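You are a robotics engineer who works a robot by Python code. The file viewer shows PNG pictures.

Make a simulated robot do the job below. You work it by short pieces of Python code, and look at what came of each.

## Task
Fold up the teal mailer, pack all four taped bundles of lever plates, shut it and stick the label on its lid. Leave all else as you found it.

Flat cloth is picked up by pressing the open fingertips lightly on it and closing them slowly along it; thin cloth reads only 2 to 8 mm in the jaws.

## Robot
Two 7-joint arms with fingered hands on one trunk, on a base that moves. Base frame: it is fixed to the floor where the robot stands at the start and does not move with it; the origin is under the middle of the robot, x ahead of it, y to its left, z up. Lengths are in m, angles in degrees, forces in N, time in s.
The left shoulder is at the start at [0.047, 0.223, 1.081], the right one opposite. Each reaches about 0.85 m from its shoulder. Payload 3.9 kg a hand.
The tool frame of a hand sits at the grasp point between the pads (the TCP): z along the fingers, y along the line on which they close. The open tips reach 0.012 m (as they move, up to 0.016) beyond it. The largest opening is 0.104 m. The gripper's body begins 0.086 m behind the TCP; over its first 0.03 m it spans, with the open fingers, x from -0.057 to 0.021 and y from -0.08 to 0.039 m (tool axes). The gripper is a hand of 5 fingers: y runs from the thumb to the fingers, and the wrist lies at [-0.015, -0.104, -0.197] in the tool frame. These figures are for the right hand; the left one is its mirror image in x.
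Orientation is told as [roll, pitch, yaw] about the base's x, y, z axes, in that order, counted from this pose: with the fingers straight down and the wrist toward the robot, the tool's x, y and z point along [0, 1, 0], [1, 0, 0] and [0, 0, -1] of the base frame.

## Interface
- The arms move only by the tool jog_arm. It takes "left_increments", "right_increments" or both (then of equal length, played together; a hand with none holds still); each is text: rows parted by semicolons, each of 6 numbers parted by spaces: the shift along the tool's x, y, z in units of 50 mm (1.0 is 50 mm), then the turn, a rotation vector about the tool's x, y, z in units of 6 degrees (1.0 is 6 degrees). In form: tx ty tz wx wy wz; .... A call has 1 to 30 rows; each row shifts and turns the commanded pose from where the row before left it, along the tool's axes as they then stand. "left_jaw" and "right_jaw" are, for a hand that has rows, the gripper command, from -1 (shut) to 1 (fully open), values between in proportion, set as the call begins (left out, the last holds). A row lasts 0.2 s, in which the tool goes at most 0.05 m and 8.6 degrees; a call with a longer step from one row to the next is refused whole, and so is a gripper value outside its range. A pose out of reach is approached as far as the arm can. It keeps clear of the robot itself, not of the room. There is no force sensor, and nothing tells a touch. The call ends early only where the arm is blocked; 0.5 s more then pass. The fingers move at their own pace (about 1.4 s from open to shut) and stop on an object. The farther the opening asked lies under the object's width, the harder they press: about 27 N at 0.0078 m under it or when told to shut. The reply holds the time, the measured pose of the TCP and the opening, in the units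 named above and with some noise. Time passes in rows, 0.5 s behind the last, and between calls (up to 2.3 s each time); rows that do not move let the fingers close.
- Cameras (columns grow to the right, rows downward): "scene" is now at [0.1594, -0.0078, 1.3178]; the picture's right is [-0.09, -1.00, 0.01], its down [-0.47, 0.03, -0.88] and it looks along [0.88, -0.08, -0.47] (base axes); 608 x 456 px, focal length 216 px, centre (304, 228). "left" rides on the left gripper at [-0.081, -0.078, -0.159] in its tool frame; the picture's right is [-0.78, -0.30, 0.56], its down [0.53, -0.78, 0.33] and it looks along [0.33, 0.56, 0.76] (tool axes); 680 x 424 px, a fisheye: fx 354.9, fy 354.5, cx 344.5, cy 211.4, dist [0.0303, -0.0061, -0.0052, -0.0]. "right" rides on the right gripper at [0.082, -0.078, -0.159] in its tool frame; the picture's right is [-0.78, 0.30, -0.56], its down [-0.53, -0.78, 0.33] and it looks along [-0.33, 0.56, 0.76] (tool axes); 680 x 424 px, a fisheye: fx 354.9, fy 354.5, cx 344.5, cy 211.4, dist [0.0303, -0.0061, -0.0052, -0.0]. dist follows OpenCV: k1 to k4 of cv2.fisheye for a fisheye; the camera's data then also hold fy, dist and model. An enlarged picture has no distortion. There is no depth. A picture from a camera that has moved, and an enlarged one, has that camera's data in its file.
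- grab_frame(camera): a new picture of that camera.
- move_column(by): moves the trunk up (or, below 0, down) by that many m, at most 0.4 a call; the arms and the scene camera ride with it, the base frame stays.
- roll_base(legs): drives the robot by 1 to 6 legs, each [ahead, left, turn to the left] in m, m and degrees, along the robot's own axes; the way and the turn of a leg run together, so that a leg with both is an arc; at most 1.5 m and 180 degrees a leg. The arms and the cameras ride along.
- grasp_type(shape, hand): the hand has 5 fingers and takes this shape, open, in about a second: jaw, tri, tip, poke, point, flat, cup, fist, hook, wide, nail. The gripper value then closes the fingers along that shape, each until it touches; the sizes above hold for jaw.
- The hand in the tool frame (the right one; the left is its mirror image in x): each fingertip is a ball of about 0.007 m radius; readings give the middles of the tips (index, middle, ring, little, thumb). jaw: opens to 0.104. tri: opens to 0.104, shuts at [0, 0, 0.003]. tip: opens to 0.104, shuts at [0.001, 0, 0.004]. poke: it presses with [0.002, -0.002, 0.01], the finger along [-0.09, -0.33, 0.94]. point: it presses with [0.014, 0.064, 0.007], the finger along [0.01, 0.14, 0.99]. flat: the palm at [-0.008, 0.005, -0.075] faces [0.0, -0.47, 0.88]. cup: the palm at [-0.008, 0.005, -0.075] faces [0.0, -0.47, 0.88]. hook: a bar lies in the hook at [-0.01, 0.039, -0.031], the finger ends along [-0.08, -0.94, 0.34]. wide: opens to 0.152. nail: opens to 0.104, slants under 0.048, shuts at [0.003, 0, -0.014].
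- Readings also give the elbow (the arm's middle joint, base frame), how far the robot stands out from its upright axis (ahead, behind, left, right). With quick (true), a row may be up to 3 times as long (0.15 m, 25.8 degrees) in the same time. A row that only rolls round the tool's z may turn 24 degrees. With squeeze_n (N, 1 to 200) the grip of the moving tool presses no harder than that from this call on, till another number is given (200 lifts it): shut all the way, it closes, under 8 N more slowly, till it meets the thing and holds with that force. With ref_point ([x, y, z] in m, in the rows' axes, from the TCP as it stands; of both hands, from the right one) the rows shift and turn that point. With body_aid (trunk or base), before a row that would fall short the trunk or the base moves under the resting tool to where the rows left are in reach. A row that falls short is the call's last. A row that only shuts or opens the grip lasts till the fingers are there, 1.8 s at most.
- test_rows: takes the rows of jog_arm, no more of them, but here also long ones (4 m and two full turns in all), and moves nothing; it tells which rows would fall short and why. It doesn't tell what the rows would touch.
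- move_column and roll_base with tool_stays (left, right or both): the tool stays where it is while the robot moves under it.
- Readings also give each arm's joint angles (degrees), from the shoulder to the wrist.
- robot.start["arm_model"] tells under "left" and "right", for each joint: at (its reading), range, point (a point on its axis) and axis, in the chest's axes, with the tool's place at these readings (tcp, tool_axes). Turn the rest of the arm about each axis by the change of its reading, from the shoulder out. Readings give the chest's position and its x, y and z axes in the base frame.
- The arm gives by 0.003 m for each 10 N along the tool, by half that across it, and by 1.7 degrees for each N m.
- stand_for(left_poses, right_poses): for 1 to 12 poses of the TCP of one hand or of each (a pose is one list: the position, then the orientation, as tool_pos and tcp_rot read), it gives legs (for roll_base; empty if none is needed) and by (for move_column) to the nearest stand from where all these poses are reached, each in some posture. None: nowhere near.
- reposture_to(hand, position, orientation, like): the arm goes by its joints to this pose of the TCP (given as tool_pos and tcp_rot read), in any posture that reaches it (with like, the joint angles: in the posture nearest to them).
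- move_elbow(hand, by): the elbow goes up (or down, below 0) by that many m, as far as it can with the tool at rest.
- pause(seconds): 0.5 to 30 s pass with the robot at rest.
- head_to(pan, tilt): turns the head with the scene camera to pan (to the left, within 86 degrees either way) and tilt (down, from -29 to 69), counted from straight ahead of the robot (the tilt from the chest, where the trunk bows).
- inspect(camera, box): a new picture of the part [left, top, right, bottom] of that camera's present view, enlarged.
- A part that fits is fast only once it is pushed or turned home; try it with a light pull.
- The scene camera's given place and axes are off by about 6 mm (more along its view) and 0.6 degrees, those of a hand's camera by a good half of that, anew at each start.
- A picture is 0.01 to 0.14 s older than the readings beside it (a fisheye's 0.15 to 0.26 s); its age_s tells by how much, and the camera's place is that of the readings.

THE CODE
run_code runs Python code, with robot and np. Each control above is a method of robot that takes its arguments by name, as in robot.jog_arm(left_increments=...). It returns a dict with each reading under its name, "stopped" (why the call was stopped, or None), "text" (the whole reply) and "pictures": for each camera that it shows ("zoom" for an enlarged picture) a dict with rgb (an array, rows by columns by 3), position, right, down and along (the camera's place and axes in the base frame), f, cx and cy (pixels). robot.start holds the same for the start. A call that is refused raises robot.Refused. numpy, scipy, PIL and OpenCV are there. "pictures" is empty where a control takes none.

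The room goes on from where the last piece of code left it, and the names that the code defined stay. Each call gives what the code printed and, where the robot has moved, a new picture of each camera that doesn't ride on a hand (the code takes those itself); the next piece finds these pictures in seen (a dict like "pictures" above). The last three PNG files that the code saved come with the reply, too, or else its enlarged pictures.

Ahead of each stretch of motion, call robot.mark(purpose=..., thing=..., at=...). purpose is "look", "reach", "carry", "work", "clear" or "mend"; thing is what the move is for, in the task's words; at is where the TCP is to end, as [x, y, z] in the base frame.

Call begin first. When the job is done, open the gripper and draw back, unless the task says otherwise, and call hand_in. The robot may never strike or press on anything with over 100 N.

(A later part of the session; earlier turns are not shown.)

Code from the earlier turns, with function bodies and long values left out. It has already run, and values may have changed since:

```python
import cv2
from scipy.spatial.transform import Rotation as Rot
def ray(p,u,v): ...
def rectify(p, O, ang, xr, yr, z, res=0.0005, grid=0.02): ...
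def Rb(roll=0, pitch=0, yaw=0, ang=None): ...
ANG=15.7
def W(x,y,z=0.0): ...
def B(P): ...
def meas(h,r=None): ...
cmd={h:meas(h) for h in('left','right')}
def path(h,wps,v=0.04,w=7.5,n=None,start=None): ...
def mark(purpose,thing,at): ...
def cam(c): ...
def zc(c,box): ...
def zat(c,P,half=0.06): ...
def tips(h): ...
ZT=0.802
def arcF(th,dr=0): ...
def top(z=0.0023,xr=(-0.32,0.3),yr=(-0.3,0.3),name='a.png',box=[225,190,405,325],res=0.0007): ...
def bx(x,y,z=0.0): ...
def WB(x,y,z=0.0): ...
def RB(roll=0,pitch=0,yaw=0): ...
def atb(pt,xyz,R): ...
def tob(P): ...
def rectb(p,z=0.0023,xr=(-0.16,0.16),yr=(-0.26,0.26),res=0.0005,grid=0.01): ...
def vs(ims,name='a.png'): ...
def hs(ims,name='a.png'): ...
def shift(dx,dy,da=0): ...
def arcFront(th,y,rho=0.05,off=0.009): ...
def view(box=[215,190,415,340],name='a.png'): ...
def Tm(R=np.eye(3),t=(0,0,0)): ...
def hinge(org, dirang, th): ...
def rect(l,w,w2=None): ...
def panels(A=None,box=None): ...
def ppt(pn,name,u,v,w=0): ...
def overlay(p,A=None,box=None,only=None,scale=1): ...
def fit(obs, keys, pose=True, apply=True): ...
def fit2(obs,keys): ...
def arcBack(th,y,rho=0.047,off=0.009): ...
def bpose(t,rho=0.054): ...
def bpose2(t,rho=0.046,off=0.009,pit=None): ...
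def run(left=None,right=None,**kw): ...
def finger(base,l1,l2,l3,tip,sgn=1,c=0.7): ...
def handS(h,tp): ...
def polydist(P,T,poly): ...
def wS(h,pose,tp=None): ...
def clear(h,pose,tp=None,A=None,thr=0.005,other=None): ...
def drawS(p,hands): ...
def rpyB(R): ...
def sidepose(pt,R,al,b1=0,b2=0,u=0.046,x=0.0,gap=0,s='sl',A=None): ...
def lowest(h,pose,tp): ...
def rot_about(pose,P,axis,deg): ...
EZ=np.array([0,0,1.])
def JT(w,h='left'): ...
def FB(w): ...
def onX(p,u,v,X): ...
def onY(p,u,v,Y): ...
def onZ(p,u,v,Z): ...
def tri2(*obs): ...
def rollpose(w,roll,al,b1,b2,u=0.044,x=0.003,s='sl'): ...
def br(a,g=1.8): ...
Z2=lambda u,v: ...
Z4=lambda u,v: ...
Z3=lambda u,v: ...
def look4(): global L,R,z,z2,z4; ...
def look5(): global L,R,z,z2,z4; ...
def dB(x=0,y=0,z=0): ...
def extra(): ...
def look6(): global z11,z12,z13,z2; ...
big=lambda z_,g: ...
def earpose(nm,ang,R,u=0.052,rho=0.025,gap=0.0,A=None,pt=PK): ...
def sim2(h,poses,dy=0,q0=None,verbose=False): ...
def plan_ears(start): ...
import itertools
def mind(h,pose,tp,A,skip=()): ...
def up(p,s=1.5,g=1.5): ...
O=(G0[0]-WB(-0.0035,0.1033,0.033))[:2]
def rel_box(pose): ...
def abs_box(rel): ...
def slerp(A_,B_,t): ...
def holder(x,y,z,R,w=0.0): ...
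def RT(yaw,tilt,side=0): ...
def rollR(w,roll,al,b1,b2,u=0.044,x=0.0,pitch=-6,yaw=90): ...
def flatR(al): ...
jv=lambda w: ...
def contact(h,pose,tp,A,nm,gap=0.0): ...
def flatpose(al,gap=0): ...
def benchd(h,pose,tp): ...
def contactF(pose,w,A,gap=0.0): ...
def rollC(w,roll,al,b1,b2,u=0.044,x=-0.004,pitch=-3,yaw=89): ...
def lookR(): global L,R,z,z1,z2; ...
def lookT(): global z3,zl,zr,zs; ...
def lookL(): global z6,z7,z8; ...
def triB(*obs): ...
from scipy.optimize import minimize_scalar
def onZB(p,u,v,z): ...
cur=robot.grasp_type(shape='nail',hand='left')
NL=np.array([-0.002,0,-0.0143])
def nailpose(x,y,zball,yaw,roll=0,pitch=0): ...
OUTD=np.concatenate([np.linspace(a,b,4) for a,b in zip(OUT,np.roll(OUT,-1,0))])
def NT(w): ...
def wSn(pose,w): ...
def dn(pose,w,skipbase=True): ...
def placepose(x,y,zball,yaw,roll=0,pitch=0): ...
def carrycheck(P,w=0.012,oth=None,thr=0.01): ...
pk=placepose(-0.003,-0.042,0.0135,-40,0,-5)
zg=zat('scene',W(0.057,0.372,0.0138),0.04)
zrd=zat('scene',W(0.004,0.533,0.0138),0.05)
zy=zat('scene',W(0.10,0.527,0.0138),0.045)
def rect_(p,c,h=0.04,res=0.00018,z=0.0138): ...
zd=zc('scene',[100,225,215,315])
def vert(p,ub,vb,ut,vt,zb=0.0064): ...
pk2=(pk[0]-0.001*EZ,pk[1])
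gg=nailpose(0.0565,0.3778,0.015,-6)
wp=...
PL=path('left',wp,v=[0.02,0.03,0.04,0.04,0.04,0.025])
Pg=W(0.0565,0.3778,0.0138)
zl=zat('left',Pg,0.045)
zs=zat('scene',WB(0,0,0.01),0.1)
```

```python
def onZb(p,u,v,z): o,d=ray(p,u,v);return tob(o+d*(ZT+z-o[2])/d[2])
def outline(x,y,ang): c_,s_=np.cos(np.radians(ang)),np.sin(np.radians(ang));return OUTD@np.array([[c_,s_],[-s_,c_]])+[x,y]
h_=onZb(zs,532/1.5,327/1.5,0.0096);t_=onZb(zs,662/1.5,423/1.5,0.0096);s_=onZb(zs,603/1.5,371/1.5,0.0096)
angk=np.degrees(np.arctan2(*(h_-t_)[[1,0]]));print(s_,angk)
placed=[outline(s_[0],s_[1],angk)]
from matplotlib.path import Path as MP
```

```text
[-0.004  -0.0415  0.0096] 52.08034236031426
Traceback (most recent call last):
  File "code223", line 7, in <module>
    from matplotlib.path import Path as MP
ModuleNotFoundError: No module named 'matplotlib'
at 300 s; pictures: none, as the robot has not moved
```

```python
def gap(a,b):
    d=np.linalg.norm(a[:,None]-b[None],axis=2).min()
    if d<0.006:
        cb=(b*1000).astype(np.float32)
        if any(cv2.pointPolygonTest(cb,(float(x),float(y)),False)>0 for x,y in a[::3]*1000):return -d
    return d
feas=[]
for ya in(-90,-75,-60,-50,-40,-32):
    for x in np.arange(0.012,-0.036,-0.006):
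        for y in np.arange(0.054,-0.04,-0.008):
            for pi in(-6,0):
                if dn(placepose(x,y,0.015,ya,0,pi),0.023)[0]>0.005:feas.append((round(x,3),round(y,3),ya,pi));break
print(len(feas))
OA=[outline(x,y,ya+90) for x,y,ya,pi in feas];OG=[outline(x,y,ya-90) for x,y,ya,pi in feas]
okA=[i for i in range(len(feas)) if OA[i][:,0].min()>-0.047];okG=[i for i in range(len(feas)) if OG[i][:,0].min()>-0.047]
gA={i:gap(OA[i],placed[0]) for i in okA};gG={i:gap(OG[i],placed[0]) for i in okG}
rng=np.random.default_rng(0);best=(-1,)
okA=[i for i in okA if gA[i]>0.004];okG=[i for i in okG if gG[i]>0.004]
for k in range(12000):
    g_,a_,b_=rng.choice(okG),rng.choice(okA),rng.choice(okA)
    m=min(gG[g_],gA[a_],gA[b_])
    if m<=best[0]:continue
    m=min(m,gap(OA[a_],OA[b_]))
    if m<=best[0]:continue
    m=min(m,gap(OG[g_],OA[a_]),gap(OG[g_],OA[b_]))
    if m>best[0]:best=(m,feas[g_],feas[a_],feas[b_])
print(best)
```

```text
241
(np.float64(0.008611006943899652), (np.float64(-0.018), np.float64(-0.01), -75, -6), (np.float64(0.0), np.float64(0.014), -90, -6), (np.float64(0.0), np.float64(0.046), -40, -6))
at 300 s; pictures: none, as the robot has not moved
```

```python
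def pick(g,thing,at):
    g=(g[0]-0.001*EZ,g[1])
    run(left=path('left',[g],v=0.012),quiet=True)
    print('down',(B(meas('left')[0])-B(g[0])).round(4),[B(t).round(4) for t in tips('left')[[0,4]]])
    run(left=[g],left_jaw=-1,squeeze_n=5,quiet=True);print('w',cur['left_gripper_width'],cur['left_fingertips'][0],cur['left_fingertips'][4])
    mark('carry',thing,at)
    run(left=path('left',[(g[0]+0.03*EZ,g[1])],v=0.008),quiet=True);print('w',cur['left_gripper_width'],cur['left_fingertips'][0],cur['left_fingertips'][4])
    P_=cmd['left'][0]+cmd['left'][1]@NL
    zl=zat('left',P_,0.04);zs=zat('scene',P_,0.04)
    vs([np.hstack([br(zl['rgb'],1.4),np.pad(br(zs['rgb'],1.3),((0,224),(0,0),(0,0)))])],'a.png')
gg=nailpose(0.0568,0.3772,0.015,-6)
pg=placepose(-0.018,-0.01,0.019,-75,0,-6)
pick(gg,'bundle of lever plates (green tape)',pg[0])
```

```text
down [-0.0003 -0.0026  0.0009] [array([0.0763, 0.371 , 0.0138]), array([0.0358, 0.3766, 0.0156])]
w 0.0096 [-0.0035, 0.0114, -0.0132] [-0.0036, -0.0155, -0.0139]
w 0.0085 [-0.0035, 0.0114, -0.0132] [-0.0033, -0.0146, -0.0152]
at 304 s; pictures: scene, a.png
```

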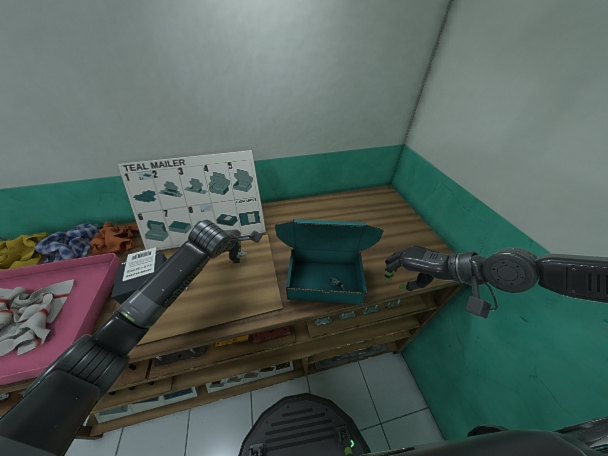

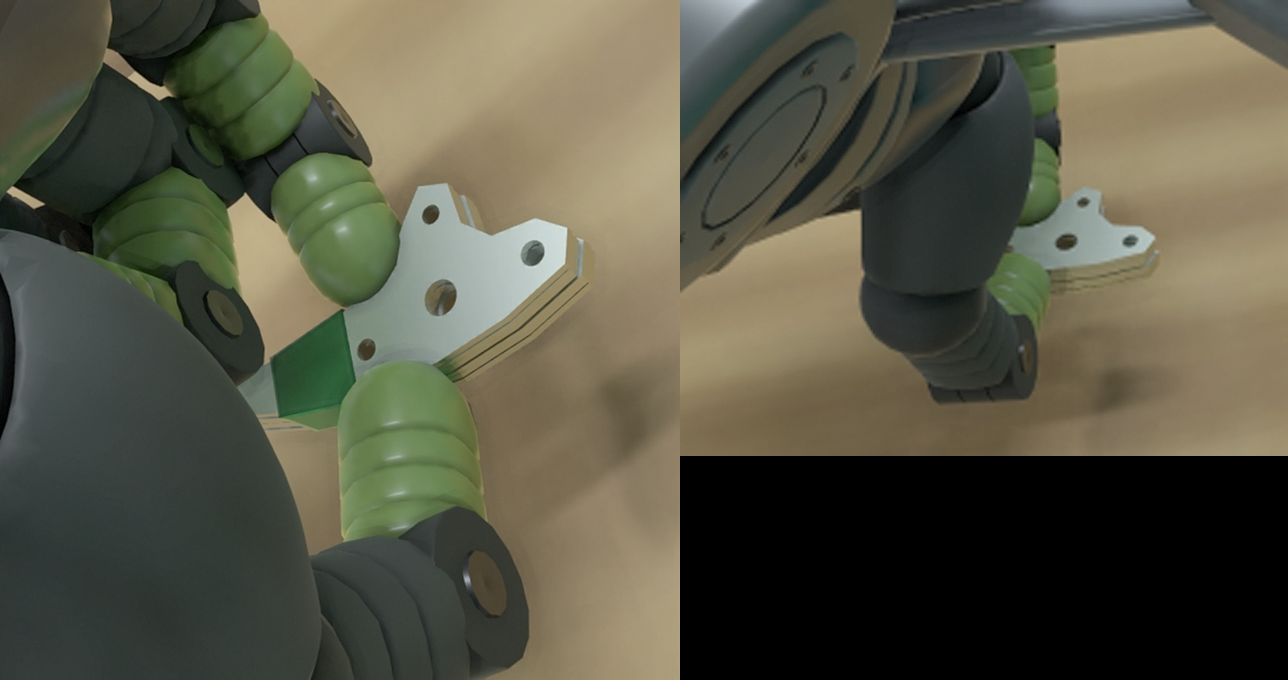

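```python
p0=cmd['left']
wp=[(p0[0]+W(-0.03,-0.02,0.045)-W(0,0,0),slerp(p0[1],pg[1],0.17)),placepose(-0.03,0.16,0.108,-28,0,-5),placepose(-0.036,0.07,0.108,-52,0,-12),placepose(-0.026,0.005,0.08,-70,0,-16),placepose(-0.019,-0.009,0.045,-75,0,-9),pg]
PL=path('left',wp,v=[0.022,0.028,0.028,0.022,0.016,0.011],w=6.5)
carrycheck(PL,oth=wS('right',cmd['right']),thr=0.009);sim2('left',PL)
```

```text
left n 20 end q [ 52.   6. -69.  80.  61. -59. -29.] maxerr 0.0002 q4 80.0 113.0 q6min -77.0 elbow Y min 0.507 z min 0.171
at 304 s; pictures: none, as the robot has not moved
```

```python
run(left=PL);print(cur['left_fingertips'][0],cur['left_fingertips'][4])
zl=zat('left',cmd['left'][0]+cmd['left'][1]@NL,0.05);vs([br(zl['rgb'],1.8)],'a.png')
DC=np.array([0.0162,0.6387]);DA=9.0
def toD(Pb):
    c_,s_=np.cos(np.radians(DA)),np.sin(np.radians(DA));d=np.atleast_2d(Pb)[:,:2]-DC;return np.c_[c_*d[:,0]+s_*d[:,1],-s_*d[:,0]+c_*d[:,1],np.atleast_2d(Pb)[:,2]]
def boxd(Q,lo,hi): return np.linalg.norm(np.maximum(np.maximum(np.array(lo)-Q,Q-np.array(hi)),0),axis=1)
def envd(S):
    P,r,N=S;Pb=np.array([B(p) for p in P]);Q=toD(Pb);out={}
    for nm,d in(('disp',boxd(Q,(-0.0535,-0.059,0),(0.0535,0.059,0.0775))-r),('bar',boxd(Q,(0.053,-0.051,0.072),(0.061,0.051,0.08))-r),('label',boxd(Q,(0.05,-0.038,0.078),(0.086,0.038,0.082))-r),('card',np.where(Pb[:,1]>0.25,(0.172+0.25*Pb[:,2]-Pb[:,0])-r,1))):
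        out[nm]=(round(float(d.min())*1000),N[d.argmin()])
    return out
print(toD([(-0.0271,0.5723,0),(-0.0449,0.6881,0),(0.0774,0.589,0),(0.107,0.615,0),(0.0955,0.6895,0)]).round(4))
def nailT(x,y,zb,yaw,tilt=0):
    R_=Rb(0,0,yaw)@Rot.from_euler('y',tilt,degrees=True).as_matrix();return (W(x,y,zb)-R_@NL,R_)
for ya,ti in((50,0),(50,10),(50,-10),(40,0),(40,10),(40,-10)):
    p=nailT(0.1075,0.5345,0.015,ya,ti);print(ya,ti,envd(wSn(p,0.025)));sim2('left',path('left',[p]))
```

```text
left B [-0.104  0.117  0.002] err mm [ 0.8 -2.6 -3. ] deg 0.4 w 0.0086 q [51.6, 6.3, -68.8, 80.6, 60.2, -58.4, -28.9] elb [-0.22  0.51  0.18]
right B [-0.1961 -0.0269  0.1154] err mm [-0.4 -2.4  0.4] deg 0.2 w 0.0221 q [-5.5, 103.9, -24.5, 128.5, 107.0, -7.0, -25.9] elb [-0.52 -0.25  0.45]
[-0.0035, 0.0114, -0.0132] [-0.0033, -0.0146, -0.0152]
[[-0.0532 -0.0588  0.    ]
 [-0.0526  0.0583  0.    ]
 [ 0.0527 -0.0587  0.    ]
 [ 0.086  -0.0376  0.    ]
 [ 0.0863  0.0378  0.    ]]
50 0 {'disp': (1, 'l1'), 'bar': (2, 'palm'), 'label': (13, 'palm'), 'card': (29, 'i2')}
left n 21 end q [ 45.  19. -33.  68.   0. -89.  74.] maxerr 0.0000 q4 68.0 98.0 q6min -89.0 elbow Y min 0.517 z min 0.144
50 10 {'disp': (12, 'l1'), 'bar': (14, 'l1'), 'label': (25, 'palm'), 'card': (26, 'i2')}
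left n 21 end q [ 51.  17. -40.  58.   2. -93.  71.] maxerr 0.0000 q4 58.0 97.0 q6min -93.0 elbow Y min 0.516 z min 0.156
50 -10 {'disp': (-10, 'palm'), 'bar': (-9, 'palm'), 'label': (4, 'palm'), 'card': (32, 'i2')}
left n 21 end q [ 38.  20. -26.  75.  -1. -83.  76.] maxerr 0.0000 q4 75.0 99.0 q6min -83.0 elbow Y min 0.517 z min 0.131
40 0 {'disp': (9, 'l1'), 'bar': (5, 'palm'), 'label': (12, 'palm'), 'card': (23, 'i2')}
left n 19 end q [ 44.  23. -35.  72.   5. -84.  67.] maxerr 0.0000 q4 72.0 97.0 q6min -84.0 elbow Y min 0.518 z min 0.151
40 10 {'disp': (17, 'l1'), 'bar': (18, 'l1'), 'label': (25, 'palm'), 'card': (20, 'i2')}
left n 19 end q [ 49.  21. -42.  64.   5. -89.  65.] maxerr 0.0000 q4 64.0 97.0 q6min -89.0 elbow Y min 0.517 z min 0.160
40 -10 {'disp': (-1, 'palm'), 'bar': (-6, 'palm'), 'label': (2, 'palm'), 'card': (25, 'i2')}
left n 19 end q [ 37.  24. -28.  78.   6. -77.  69.] maxerr 0.0000 q4 78.0 98.0 q6min -77.0 elbow Y min 0.518 z min 0.140
at 308 s; pictures: scene, a.png
```

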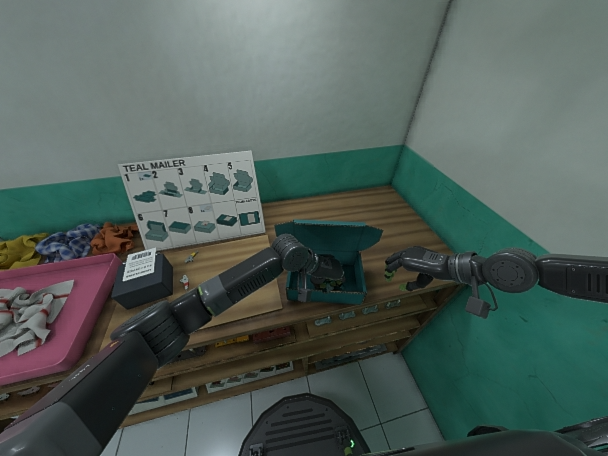

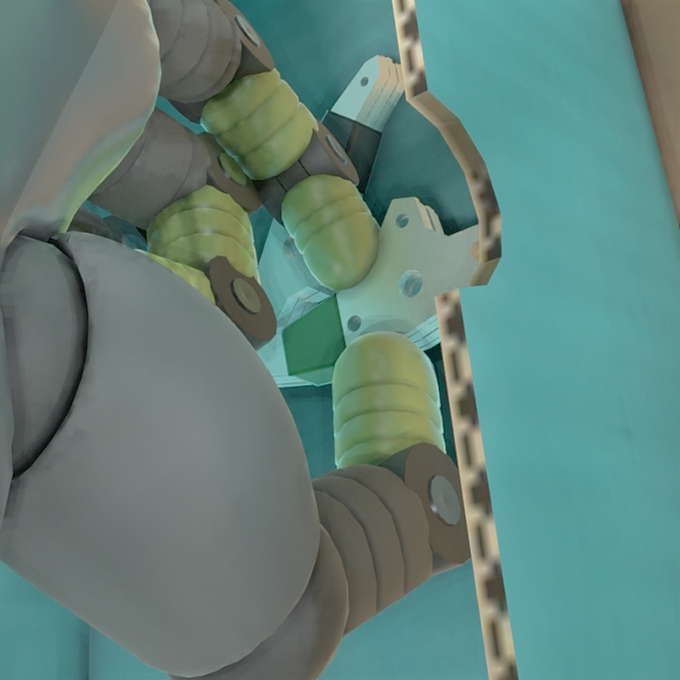

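```python
mark('clear','bundle of lever plates (green tape)',pg[0]+0.08*EZ)
run(left=[(pg[0]-0.001*EZ,pg[1])]*2,left_jaw=jv(0.025),squeeze_n=200,quiet=True)
NL=np.array([-0.0035,0,-0.0143])
gy=nailT(0.1068,0.5348,0.0153,47,10)
wp=[placepose(-0.02,-0.009,0.05,-73,0,-10),placepose(-0.028,0.015,0.088,-60,0,-14),placepose(-0.037,0.08,0.103,-35,0,-8),placepose(-0.04,0.18,0.10,0,0,-3),nailT(0.05,0.45,0.085,28,6),nailT(0.10,0.525,0.06,46,10),(gy[0]+0.018*EZ,gy[1])]
PL=path('left',wp,v=[0.02,0.03,0.04,0.045,0.045,0.035,0.02],w=8)
carrycheck(PL,w=0.025,thr=0.007);sim2('left',PL)
for p in PL[-8:]:print(envd(wSn(p,0.025)))
mark('reach','bundle of lever plates (yellow tape)',gy[0])
run(left=PL)
Py=W(0.1068,0.5348,0.0138)
zl=zat('left',Py,0.045);zs=zat('scene',WB(0,0,0.01),0.1)
vs([np.hstack([rect_(zl,(0.10,0.527))[:444,:444],rect_(zy,(0.10,0.527))[:444,:444]])],'a.png');vs([overlay(zs,scale=1.5,only=['base','s','f','b'])],'b.png')
print([B(t).round(4) for t in tips('left')[[0,4]]])
vs([up({'rgb':cam('left')['rgb']},1.5,1.3)],'c.png')
```

```text
left n 22 end q [ 51.  19. -40.  63.   3. -95.  68.] maxerr 0.0002 q4 63.0 117.0 q6min -102.0 elbow Y min 0.510 z min 0.151
{'disp': (143, 'l1'), 'bar': (173, 'l1'), 'label': (182, 'l1'), 'card': (145, 'i2')}
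{'disp': (122, 'l1'), 'bar': (144, 'l1'), 'label': (153, 'l1'), 'card': (121, 'i2')}
{'disp': (100, 'l1'), 'bar': (115, 'l1'), 'label': (125, 'l1'), 'card': (99, 'i2')}
{'disp': (76, 'l1'), 'bar': (85, 'l1'), 'label': (95, 'l1'), 'card': (80, 'i2')}
{'disp': (47, 'r1'), 'bar': (52, 'l1'), 'label': (62, 'l1'), 'card': (58, 'i2')}
{'disp': (28, 'l1'), 'bar': (31, 'l1'), 'label': (41, 'l1'), 'card': (44, 'i2')}
{'disp': (15, 'l1'), 'bar': (17, 'l1'), 'label': (28, 'l1'), 'card': (34, 'i2')}
{'disp': (12, 'l1'), 'bar': (15, 'l1'), 'label': (26, 'l1'), 'card': (30, 'i2')}
left B [0.1008 0.5366 0.0181] err mm [-1.7 -2.2 -1.7] deg 0.2 w 0.0245 q [50.3, 18.8, -39.0, 65.0, 2.0, -96.0, 67.8] elb [-0.23  0.59  0.19]
right B [-0.1955 -0.0263  0.1151] err mm [ 0.2 -1.8  0.1] deg 0.2 w 0.0221 q [-5.1, 103.7, -24.9, 128.4, 107.2, -7.2, -26.3] elb [-0.52 -0.25  0.45]
[array([0.1175, 0.5488, 0.0302]), array([0.0899, 0.5181, 0.0335])]
at 315 s; pictures: scene, a.png, b.png, c.png
```

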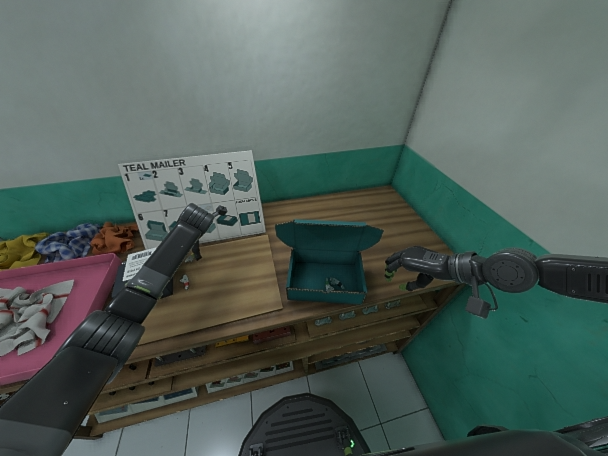

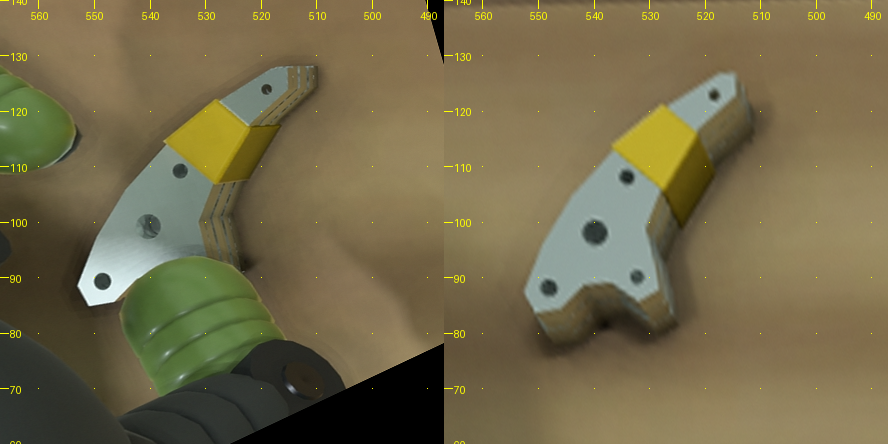

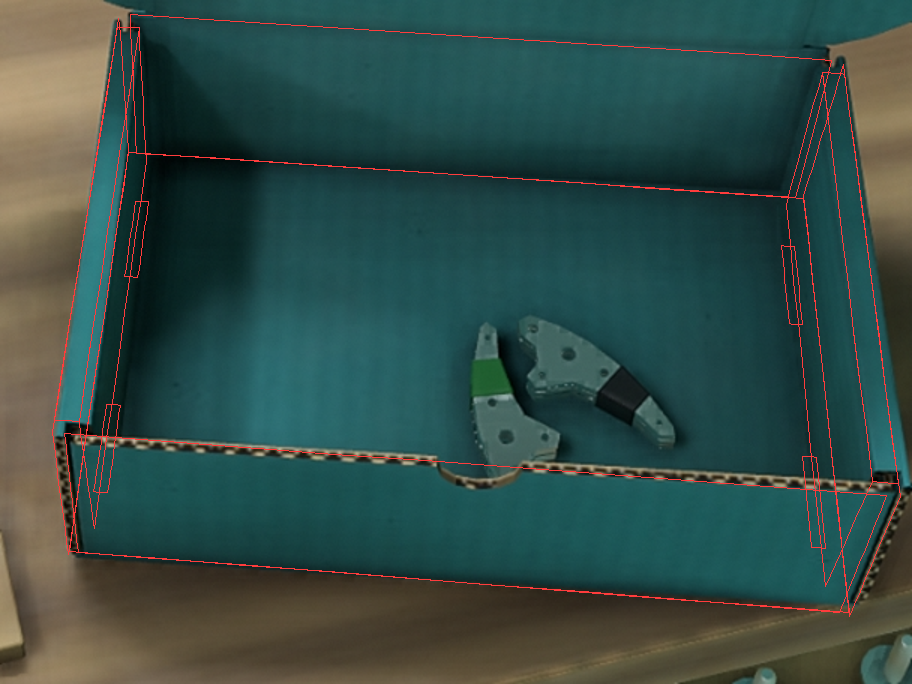

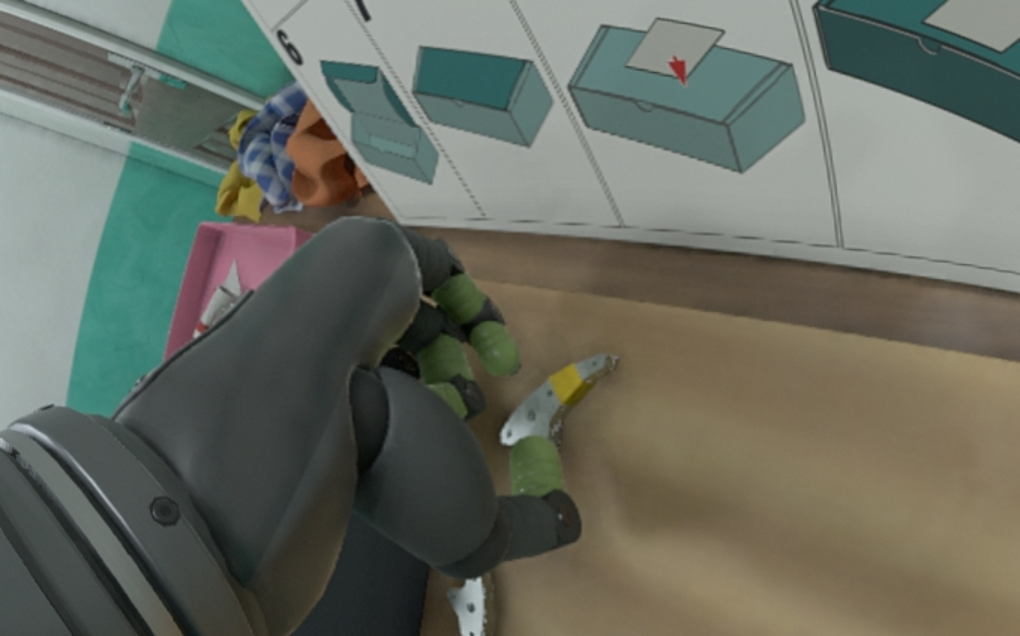

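```python
gy=nailT(0.1095,0.5352,0.0153,47,10)
py=placepose(0.0,0.017,0.019,-88,0,-6)
pick(gy,'bundle of lever plates (yellow tape)',py[0])
```

```text
down [-0.0009 -0.0029  0.0009] [array([0.1198, 0.5479, 0.0155]), array([0.0933, 0.5179, 0.0171])]
w 0.0105 [-0.0029, 0.0109, -0.0141] [-0.0024, -0.0136, -0.0152]
w 0.0096 [-0.0044, 0.0105, -0.0138] [-0.0024, -0.0136, -0.0152]
at 319 s; pictures: scene, a.png
```

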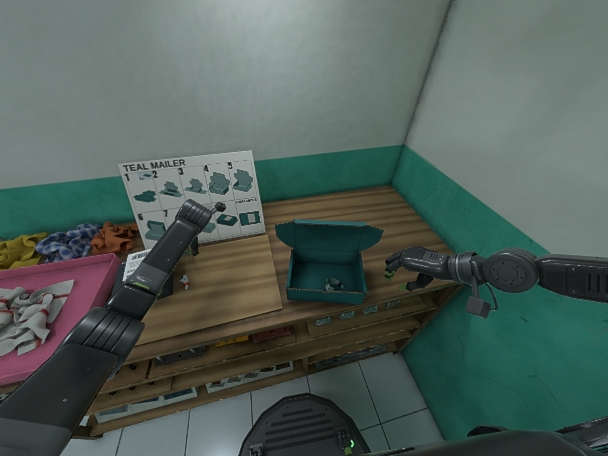

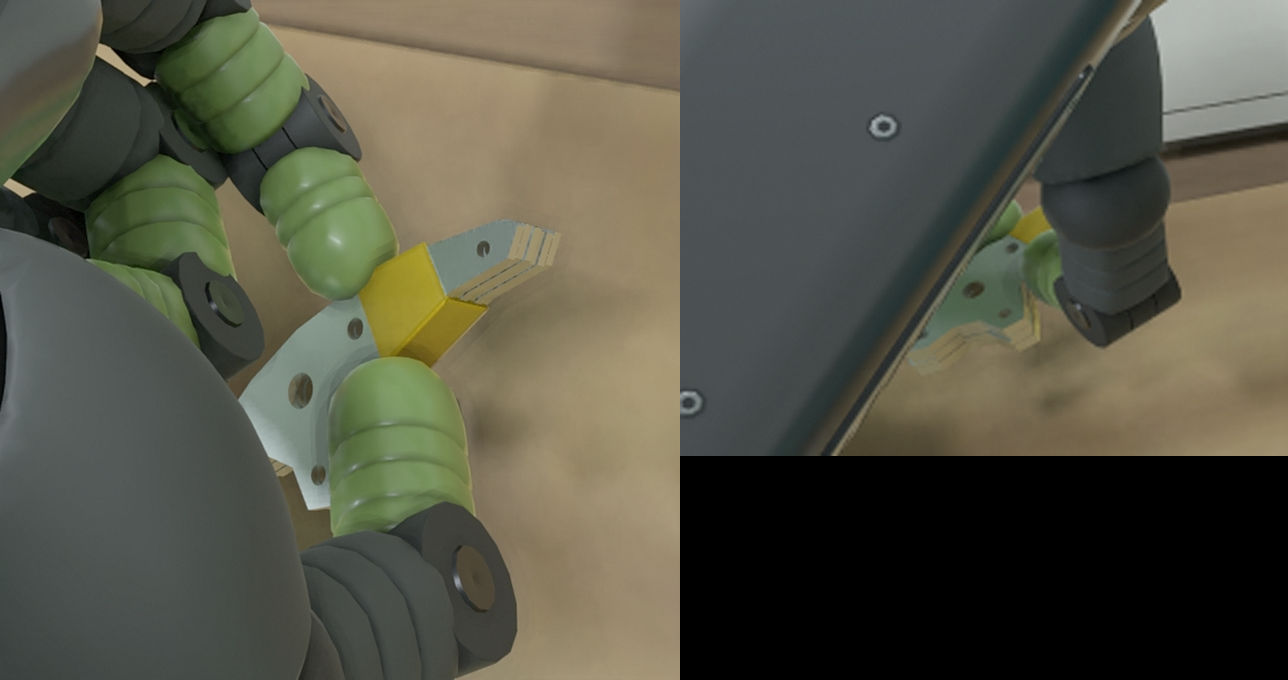

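```python
py=placepose(0.0,0.046,0.0135,-41,0,-5)
mark('carry','bundle of lever plates (yellow tape)',py[0])
wp=[nailT(0.085,0.505,0.075,38,8),nailT(0.0,0.39,0.105,0,2),placepose(-0.036,0.15,0.114,-22,0,-4),placepose(-0.026,0.07,0.108,-38,0,-8),placepose(-0.008,0.045,0.075,-41,0,-9),placepose(-0.001,0.046,0.04,-41,0,-6),py]
PL=path('left',wp,v=[0.022,0.03,0.03,0.025,0.02,0.016,0.011],w=6.5)
carrycheck(PL,thr=0.008);sim2('left',PL);print([envd(wSn(p,0.012)) for p in PL[:3]])
run(left=PL);print(cur['left_fingertips'][0],cur['left_fingertips'][4])
zl=zat('left',cmd['left'][0]+cmd['left'][1]@NL,0.06);vs([br(zl['rgb'],1.8)],'a.png')
for ya,ti in((-30,0),(-30,10),(-38,0),(-38,10),(-38,18),(-45,10),(-45,20)):
    p=nailT(0.0035,0.5365,0.0153,ya,ti);print(ya,ti,envd(wSn(p,0.03)))
```

```text
[-0.     0.046  0.028] 7 sl2-t1 
[-0.     0.046  0.018] 7 sl2-t1 
[0.    0.046 0.013] 7 sl2-t1 
left n 26 end q [ 42.  11. -60.  91.  33. -61.   6.] maxerr 0.0002 q4 68.0 116.0 q6min -100.0 elbow Y min 0.539 z min 0.144
[{'disp': (21, 'l1'), 'bar': (24, 'l1'), 'label': (35, 'l1'), 'card': (40, 'i2')}, {'disp': (36, 'r1'), 'bar': (40, 'l1'), 'label': (50, 'l1'), 'card': (52, 'i2')}, {'disp': (51, 'r1'), 'bar': (56, 'l1'), 'label': (65, 'l1'), 'card': (65, 'i2')}]
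left B [-0.0711  0.1678 -0.0004] err mm [-1.9 -1.2  0.1] deg 0.3 w 0.0097 q [42.5, 11.8, -61.4, 91.6, 32.7, -61.0, 7.6] elb [-0.26  0.54  0.14]
right B [-0.1961 -0.0267  0.1153] err mm [-0.4 -2.2  0.3] deg 0.2 w 0.0221 q [-5.3, 103.9, -24.7, 128.5, 107.1, -7.1, -26.0] elb [-0.52 -0.25  0.45]
[-0.0028, 0.0103, -0.013] [-0.0022, -0.0139, -0.015]
-30 0 {'disp': (-4, 'l3'), 'bar': (28, 'palm'), 'label': (36, 'palm'), 'card': (124, 'i2')}
-30 10 {'disp': (4, 'l3'), 'bar': (42, 'l1'), 'label': (50, 'l1'), 'card': (126, 'i2')}
-38 0 {'disp': (-5, 't1'), 'bar': (32, 'palm'), 'label': (41, 'palm'), 'card': (126, 'palm')}
-38 10 {'disp': (2, 't3'), 'bar': (46, 'l1'), 'label': (54, 'l1'), 'card': (130, 'i2')}
-38 18 {'disp': (3, 't3'), 'bar': (53, 'l1'), 'label': (61, 'l1'), 'card': (132, 'i2')}
-45 10 {'disp': (-4, 't3'), 'bar': (49, 'l1'), 'label': (58, 'l1'), 'card': (133, 'l1')}
-45 20 {'disp': (-2, 't3'), 'bar': (57, 'l1'), 'label': (66, 'l2'), 'card': (137, 'i2')}
at 324 s; pictures: scene, a.png
```

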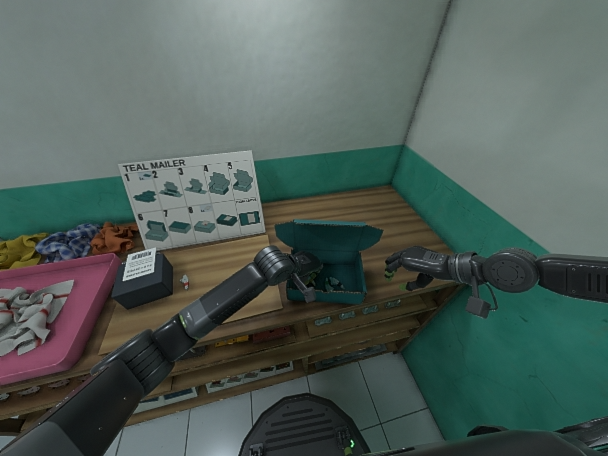

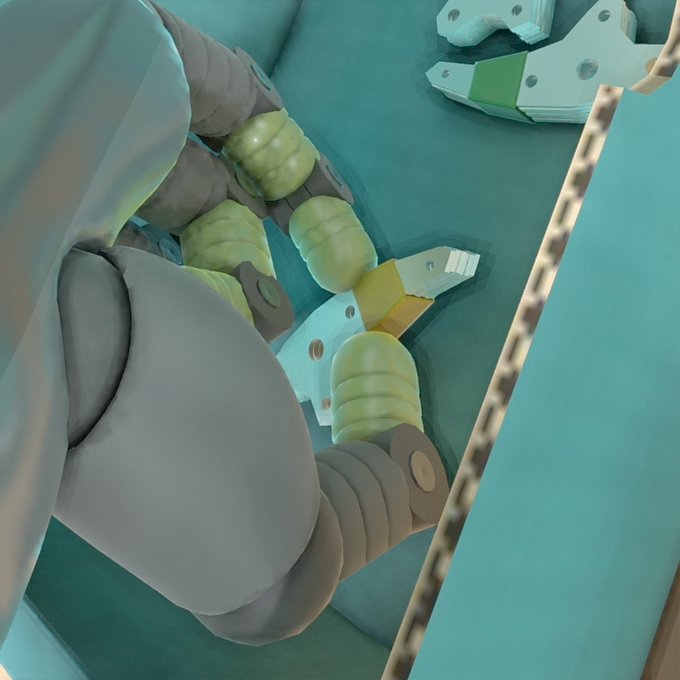

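```python
OR=outline(0.0033,0.5362,13.2)
def redclear(p,w):
    P,r,N=wSn(p,w);Pb=np.array([B(q) for q in P]);m=np.array([n in('i3','t3','i2') for n in N])
    d=np.linalg.norm(Pb[m][:,None,:2]-OR[None],axis=2).min(1);dz=np.maximum(Pb[m][:,2]-0.0138,0)
    return float((np.hypot(d,dz)-r[m]).min())
res=[]
for x,y,ya,ti,w in itertools.product((0.004,0.007,0.010),(0.5335,0.535,0.5365,0.538),(-38,-33,-28,-23),(15,22),(0.03,0.035,0.04)):
    p=nailT(x,y,0.0155,ya,ti);a_=redclear(p,w)
    if a_<0.002:continue
    e=envd(wSn(p,w))['disp'];res.append((min(a_*1000+2,e[0]),round(a_*1000,1),e,x,y,ya,ti,w))
res.sort(key=lambda r:-r[0])
for r in res[:25]:print(r)
```

```text
(10, 8.2, (10, 't3'), 0.004, 0.5335, -33, 22, 0.04)
(10, 8.4, (10, 't3'), 0.004, 0.5365, -28, 22, 0.04)
(10, 8.8, (10, 't3'), 0.007, 0.5365, -28, 22, 0.04)
(9.848313521966734, 7.8, (11, 'l2'), 0.01, 0.538, -23, 22, 0.04)
(9.839881615049109, 7.8, (12, 't3'), 0.004, 0.535, -28, 22, 0.04)
(9.473974354323918, 7.5, (10, 'l3'), 0.007, 0.535, -28, 15, 0.04)
(9.441473392832496, 7.4, (11, 'l2'), 0.007, 0.538, -23, 22, 0.04)
(9.403827366667274, 7.4, (11, 't3'), 0.007, 0.535, -28, 22, 0.04)
(9.051116032655809, 7.1, (12, 'l2'), 0.004, 0.5365, -23, 22, 0.04)
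(9, 8.2, (9, 't3'), 0.004, 0.5335, -33, 15, 0.04)
(9, 9.6, (9, 't3'), 0.004, 0.535, -33, 22, 0.04)
(9, 7.9, (9, 'l3'), 0.004, 0.535, -28, 15, 0.04)
(9, 7.2, (9, 't3'), 0.004, 0.538, -28, 22, 0.04)
(9, 7.3, (9, 't3'), 0.007, 0.5365, -28, 22, 0.035)
(9, 8.8, (9, 't3'), 0.007, 0.538, -28, 22, 0.04)
(9, 7.0, (9, 't3'), 0.01, 0.535, -28, 15, 0.04)
(8.956901327919283, 7.0, (10, 't3'), 0.01, 0.535, -28, 22, 0.04)
(8.881892081469353, 6.9, (12, 'l2'), 0.007, 0.5365, -23, 22, 0.04)
(8.625253985220013, 6.6, (9, 't3'), 0.004, 0.5335, -33, 15, 0.035)
(8.562431972250607, 6.6, (9, 't3'), 0.004, 0.5335, -33, 22, 0.035)
(8.47814663341353, 6.5, (11, 'l3'), 0.004, 0.5335, -28, 15, 0.04)
(8.454508785312255, 6.5, (9, 'l3'), 0.004, 0.535, -28, 15, 0.035)
(8.426308786338545, 6.4, (11, 't3'), 0.004, 0.5365, -28, 22, 0.035)
(8.408644683056163, 6.4, (13, 't3'), 0.004, 0.5335, -28, 22, 0.04)
(8.387946714697797, 6.4, (12, 'l2'), 0.01, 0.5365, -23, 22, 0.04)
at 324 s; pictures: none, as the robot has not moved
```

```python
gr=nailT(0.007,0.5358,0.0155,-31,20);print(redclear(gr,0.034),envd(wSn(gr,0.034)))
mark('clear','bundle of lever plates (yellow tape)',py[0]+0.08*EZ)
p=(py[0]-0.001*EZ+dB(0.001,-0.002,0),py[1])
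run(left=[p,p],left_jaw=jv(0.024),squeeze_n=200,quiet=True)
wp=[placepose(-0.002,0.043,0.05,-41,0,-6),placepose(-0.014,0.05,0.088,-38,0,-9),placepose(-0.034,0.10,0.103,-28,0,-8),placepose(-0.04,0.19,0.10,-16,0,-5)]
PL1=path('left',wp+[nailT(-0.02,0.44,0.085,-31,12),nailT(0.003,0.52,0.055,-31,20),(gr[0]+0.018*EZ,gr[1])],v=[0.02,0.03,0.04,0.045,0.045,0.03,0.018],w=8)
carrycheck(PL1[:6],w=0.024,thr=0.006);sim2('left',PL1)
for p in PL1[-5:]:print(envd(wSn(p,0.034))['disp'])
mark('reach','bundle of lever plates (red tape)',gr[0])
run(left=PL1[:5],quiet=True);run(left=PL1[5:],left_jaw=jv(0.034))
Pr=W(0.004,0.545,0.0138)
zl=zat('left',Pr,0.06);zs=zat('scene',WB(0,0,0.01),0.1)
vs([np.hstack([rect_(zl,(0.004,0.535))[:444,:444],rect_(zrd,(0.004,0.535))[:444,:444]])],'a.png');vs([overlay(zs,scale=1.5,only=['base','s','f','b'])],'b.png')
print([B(t).round(4) for t in tips('left')[[0,4]]])
vs([br(zl['rgb'],1.4)],'c.png')
```

```text
0.0073650260449904794 {'disp': (7, 't3'), 'bar': (50, 'l1'), 'label': (59, 'l1'), 'card': (123, 'i2')}
left n 16 end q [ 32.  51. -43. 105.  30. -60.  12.] maxerr 0.0001 q4 91.0 117.0 q6min -78.0 elbow Y min 0.539 z min 0.149
(67, 't3')
(40, 't3')
(22, 't3')
(11, 't3')
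(7, 't3')
left B [0.0118 0.5439 0.0193] err mm [ 0.6  1.1 -2. ] deg 0.1 w 0.0338 q [31.4, 50.8, -42.5, 105.2, 29.4, -60.8, 11.8] elb [-0.34  0.75  0.21]
right B [-0.1956 -0.0245  0.1162] err mm [0.1 0.  1.2] deg 0.2 w 0.0221 q [-4.8, 103.7, -25.0, 128.5, 107.4, -7.3, -26.4] elb [-0.52 -0.25  0.45]
[array([0.0288, 0.5254, 0.0315]), array([-0.0131,  0.5509,  0.0323])]
at 330 s; pictures: scene, a.png, b.png, c.png
```

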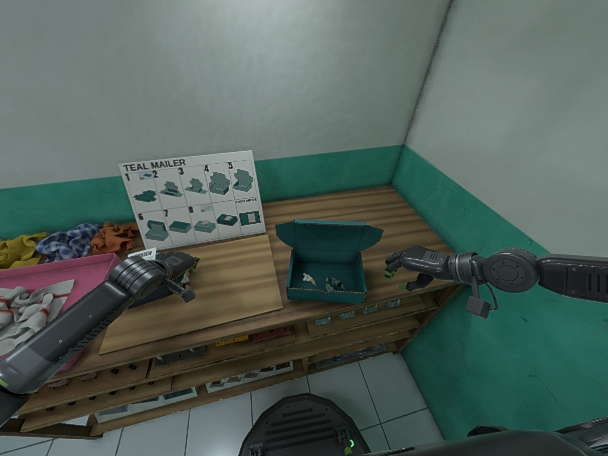

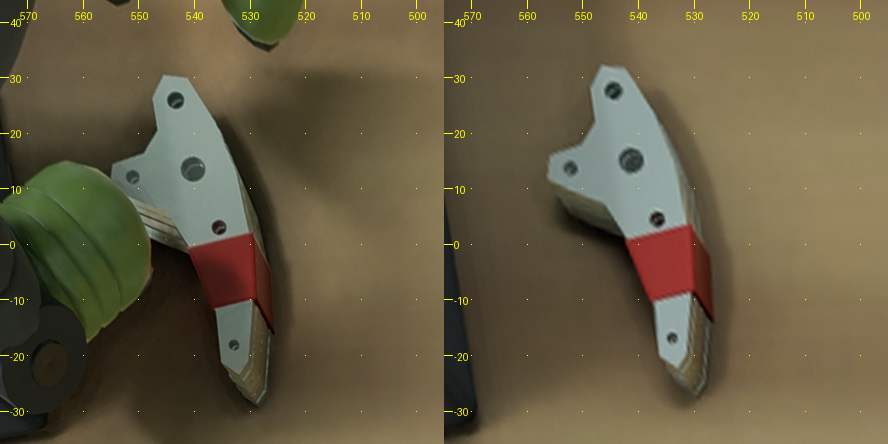

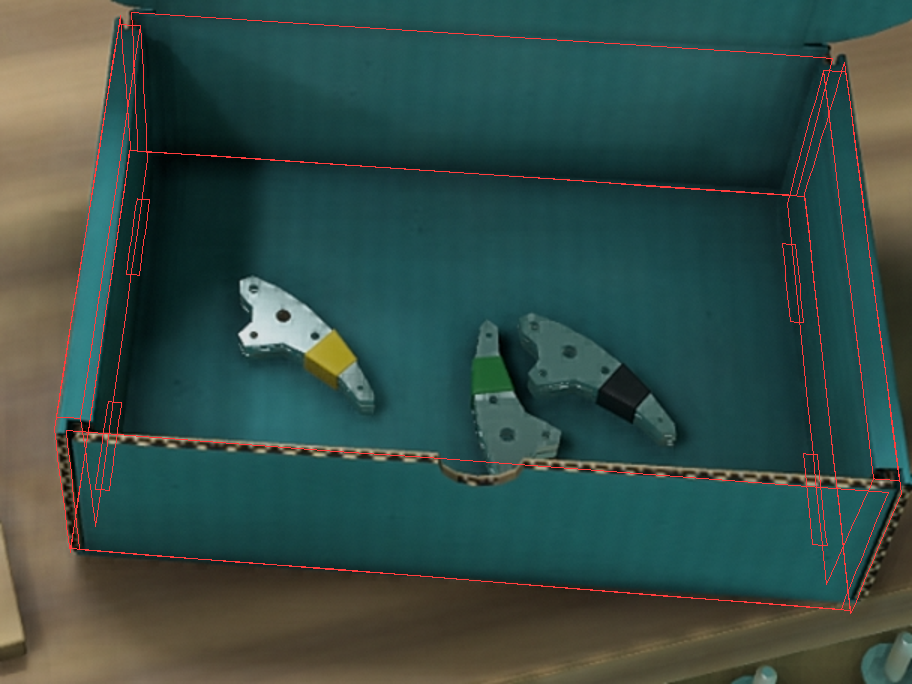

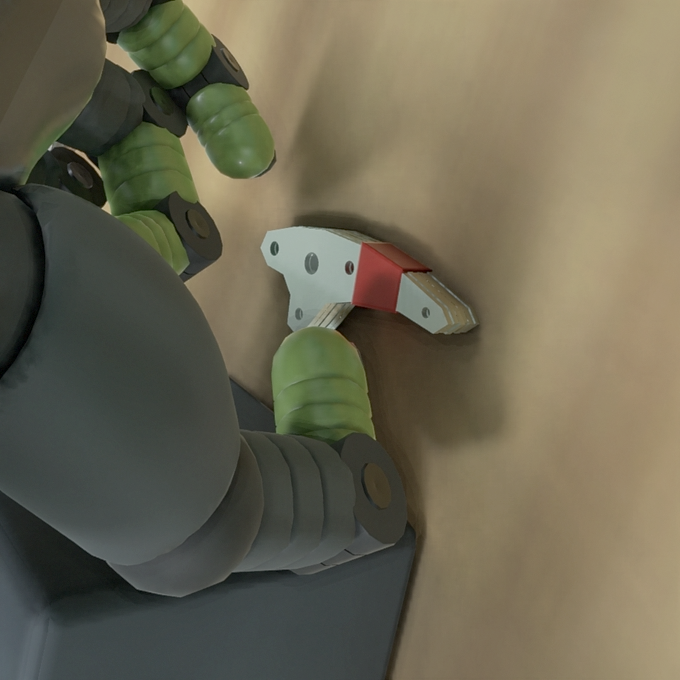

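```python
gr=nailT(0.0062,0.5335,0.0152,-31,20)
run(left=path('left',[gr],v=0.012),quiet=True)
print('down',(B(meas('left')[0])-B(gr[0])).round(4),[B(t).round(4) for t in tips('left')[[0,4]]])
run(left=[gr],left_jaw=-1,squeeze_n=5);print('w',cur['left_gripper_width'],cur['left_fingertips'][0],cur['left_fingertips'][4])
zl=zat('left',W(0.004,0.537,0.0138),0.045);vs([br(zl['rgb'],1.4)],'c.png')
```

```text
down [-0.0003  0.0007  0.0001] [array([0.0271, 0.5227, 0.0154]), array([-0.0148,  0.5483,  0.016 ])]
left B [0.0103 0.5409 0.0034] err mm [-0.1  0.4  0.4] deg 0.3 w 0.0232 q [30.0, 49.7, -42.9, 104.0, 27.3, -59.0, 12.4] elb [-0.34  0.74  0.2 ]
right B [-0.1958 -0.0247  0.1161] err mm [-0.1 -0.2  1.1] deg 0.2 w 0.0221 q [-4.9, 103.7, -25.0, 128.5, 107.4, -7.3, -26.4] elb [-0.52 -0.25  0.45]
w 0.0232 [-0.0024, 0.0167, -0.0146] [-0.0022, -0.0192, -0.015]
at 332 s; pictures: scene, c.png
```

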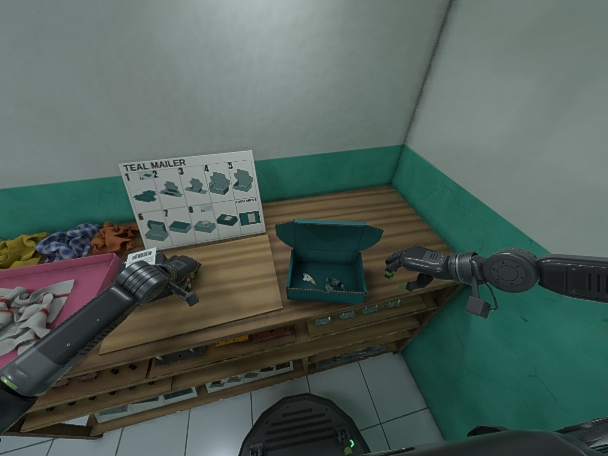

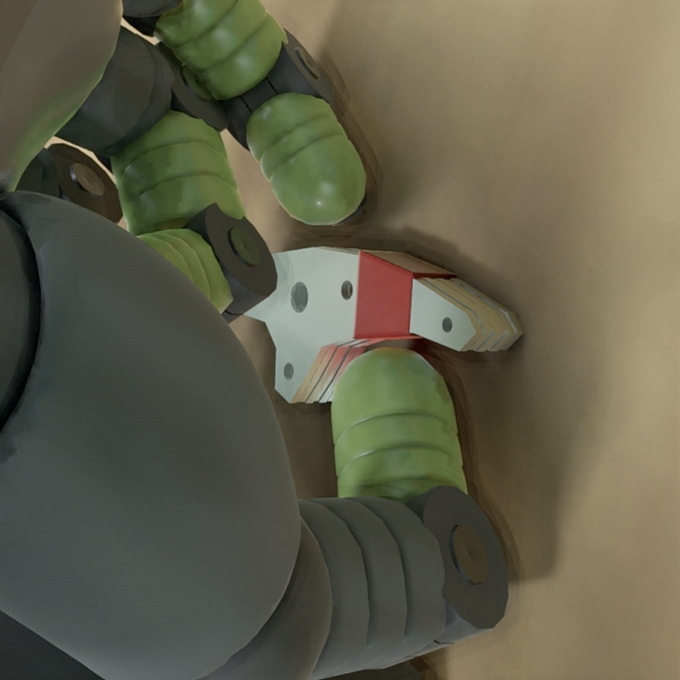

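```python
zl=zat('left',W(0.004,0.537,0.0138),0.045);vs([np.hstack([br(zl['rgb'],1.4),np.pad(rect_(zl,(0.004,0.535))[:444,:444],((0,236),(0,0),(0,0)))])],'c.png')
```

```text
at 332 s; pictures: c.png
```

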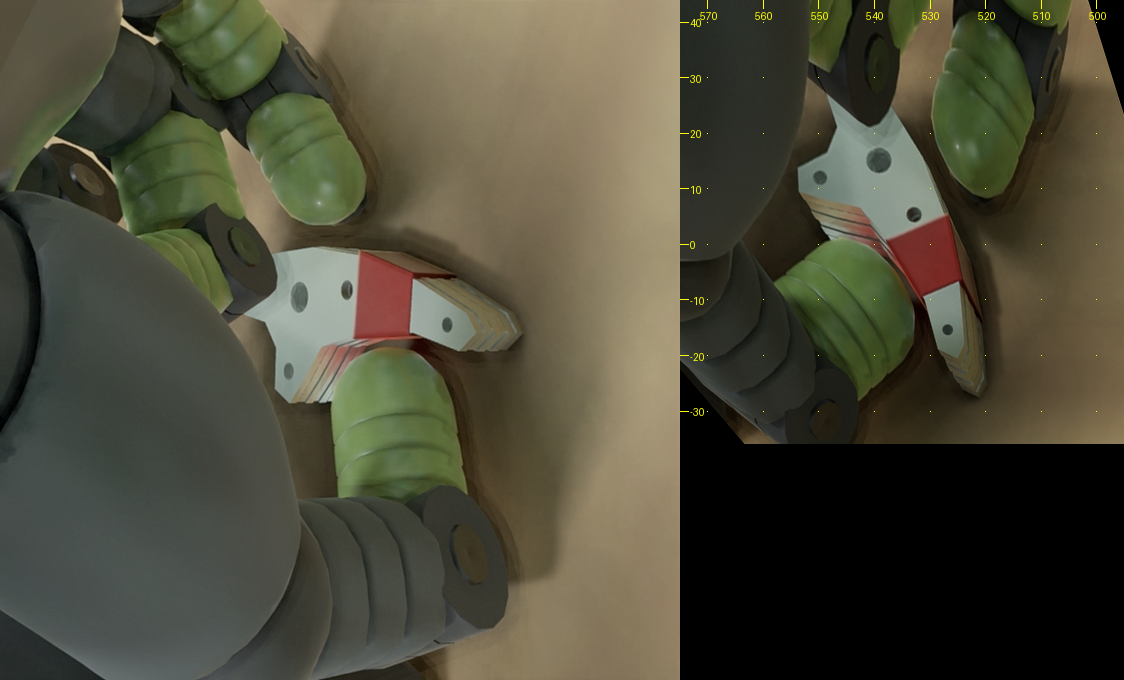

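```python
g2=nailT(0.008,0.518,0.016,-45,10);print(envd(wSn(g2,0.022)))
mark('work','bundle of lever plates (red tape), slide it clear of the dispenser',g2[0])
run(left=path('left',[g2],n=5)+[g2],left_jaw=-1,squeeze_n=5);print('w',cur['left_gripper_width'],cur['left_fingertips'][0],cur['left_fingertips'][4],[B(t).round(4) for t in tips('left')[[0,4]]])
zl=zat('left',W(0.008,0.52,0.0138),0.045);vs([np.hstack([br(zl['rgb'],1.4),np.pad(rect_(zl,(0.008,0.52))[:444,:444],((0,236),(0,0),(0,0)))])],'c.png')
```

```text
{'disp': (10, 't1'), 'bar': (64, 'l2'), 'label': (72, 'l3'), 'card': (128, 'l1')}
left B [0.0123 0.5223 0.0021] err mm [ 0.1  0.1 -0.4] deg 0.2 w 0.0074 q [35.2, 51.8, -45.0, 96.5, 54.8, -50.9, -10.4] elb [-0.33  0.75  0.21]
right B [-0.1958 -0.0244  0.1163] err mm [-0.1  0.1  1.3] deg 0.2 w 0.0221 q [-4.8, 103.7, -25.0, 128.5, 107.4, -7.3, -26.4] elb [-0.52 -0.25  0.45]
w 0.0074 [-0.0029, 0.01, -0.0133] [-0.0031, -0.0141, -0.0151] [array([0.0157, 0.5116, 0.0147]), array([-0.0017,  0.5283,  0.0164])]
at 334 s; pictures: scene, c.png
```

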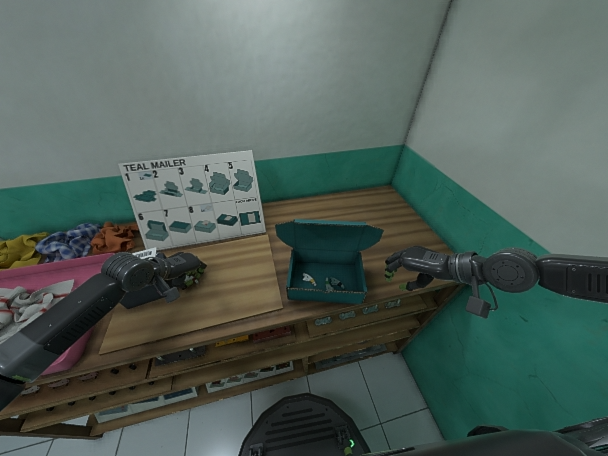

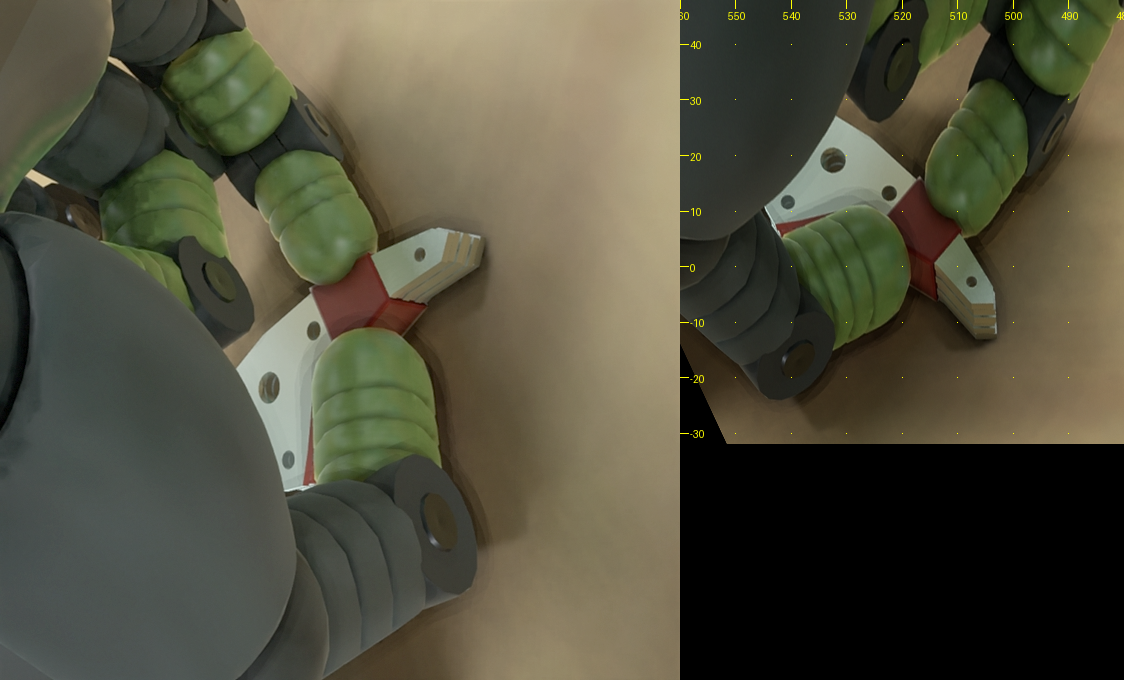

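```python
prd=placepose(0.004,0.018,0.019,-72,0,-6);print(dn(prd,0.022))
mark('carry','bundle of lever plates (red tape)',prd[0])
p=(g2[0]+0.032*EZ+W(0,-0.004,0)-W(0,0,0),g2[1])
run(left=path('left',[p],v=0.008),quiet=True);print('w',cur['left_gripper_width'],cur['left_fingertips'][0],cur['left_fingertips'][4])
P_=cmd['left'][0]+cmd['left'][1]@NL
zl=zat('left',P_,0.04);zs=zat('scene',P_,0.04)
vs([np.hstack([br(zl['rgb'],1.4),np.pad(br(zs['rgb'],1.3),((0,224),(0,0),(0,0)))])],'a.png')
```

```text
(0.007427630434897647, 'lid-palm')
w 0.0081 [-0.004, 0.0094, -0.0132] [-0.0031, -0.0141, -0.0151]
at 335 s; pictures: scene, a.png
```

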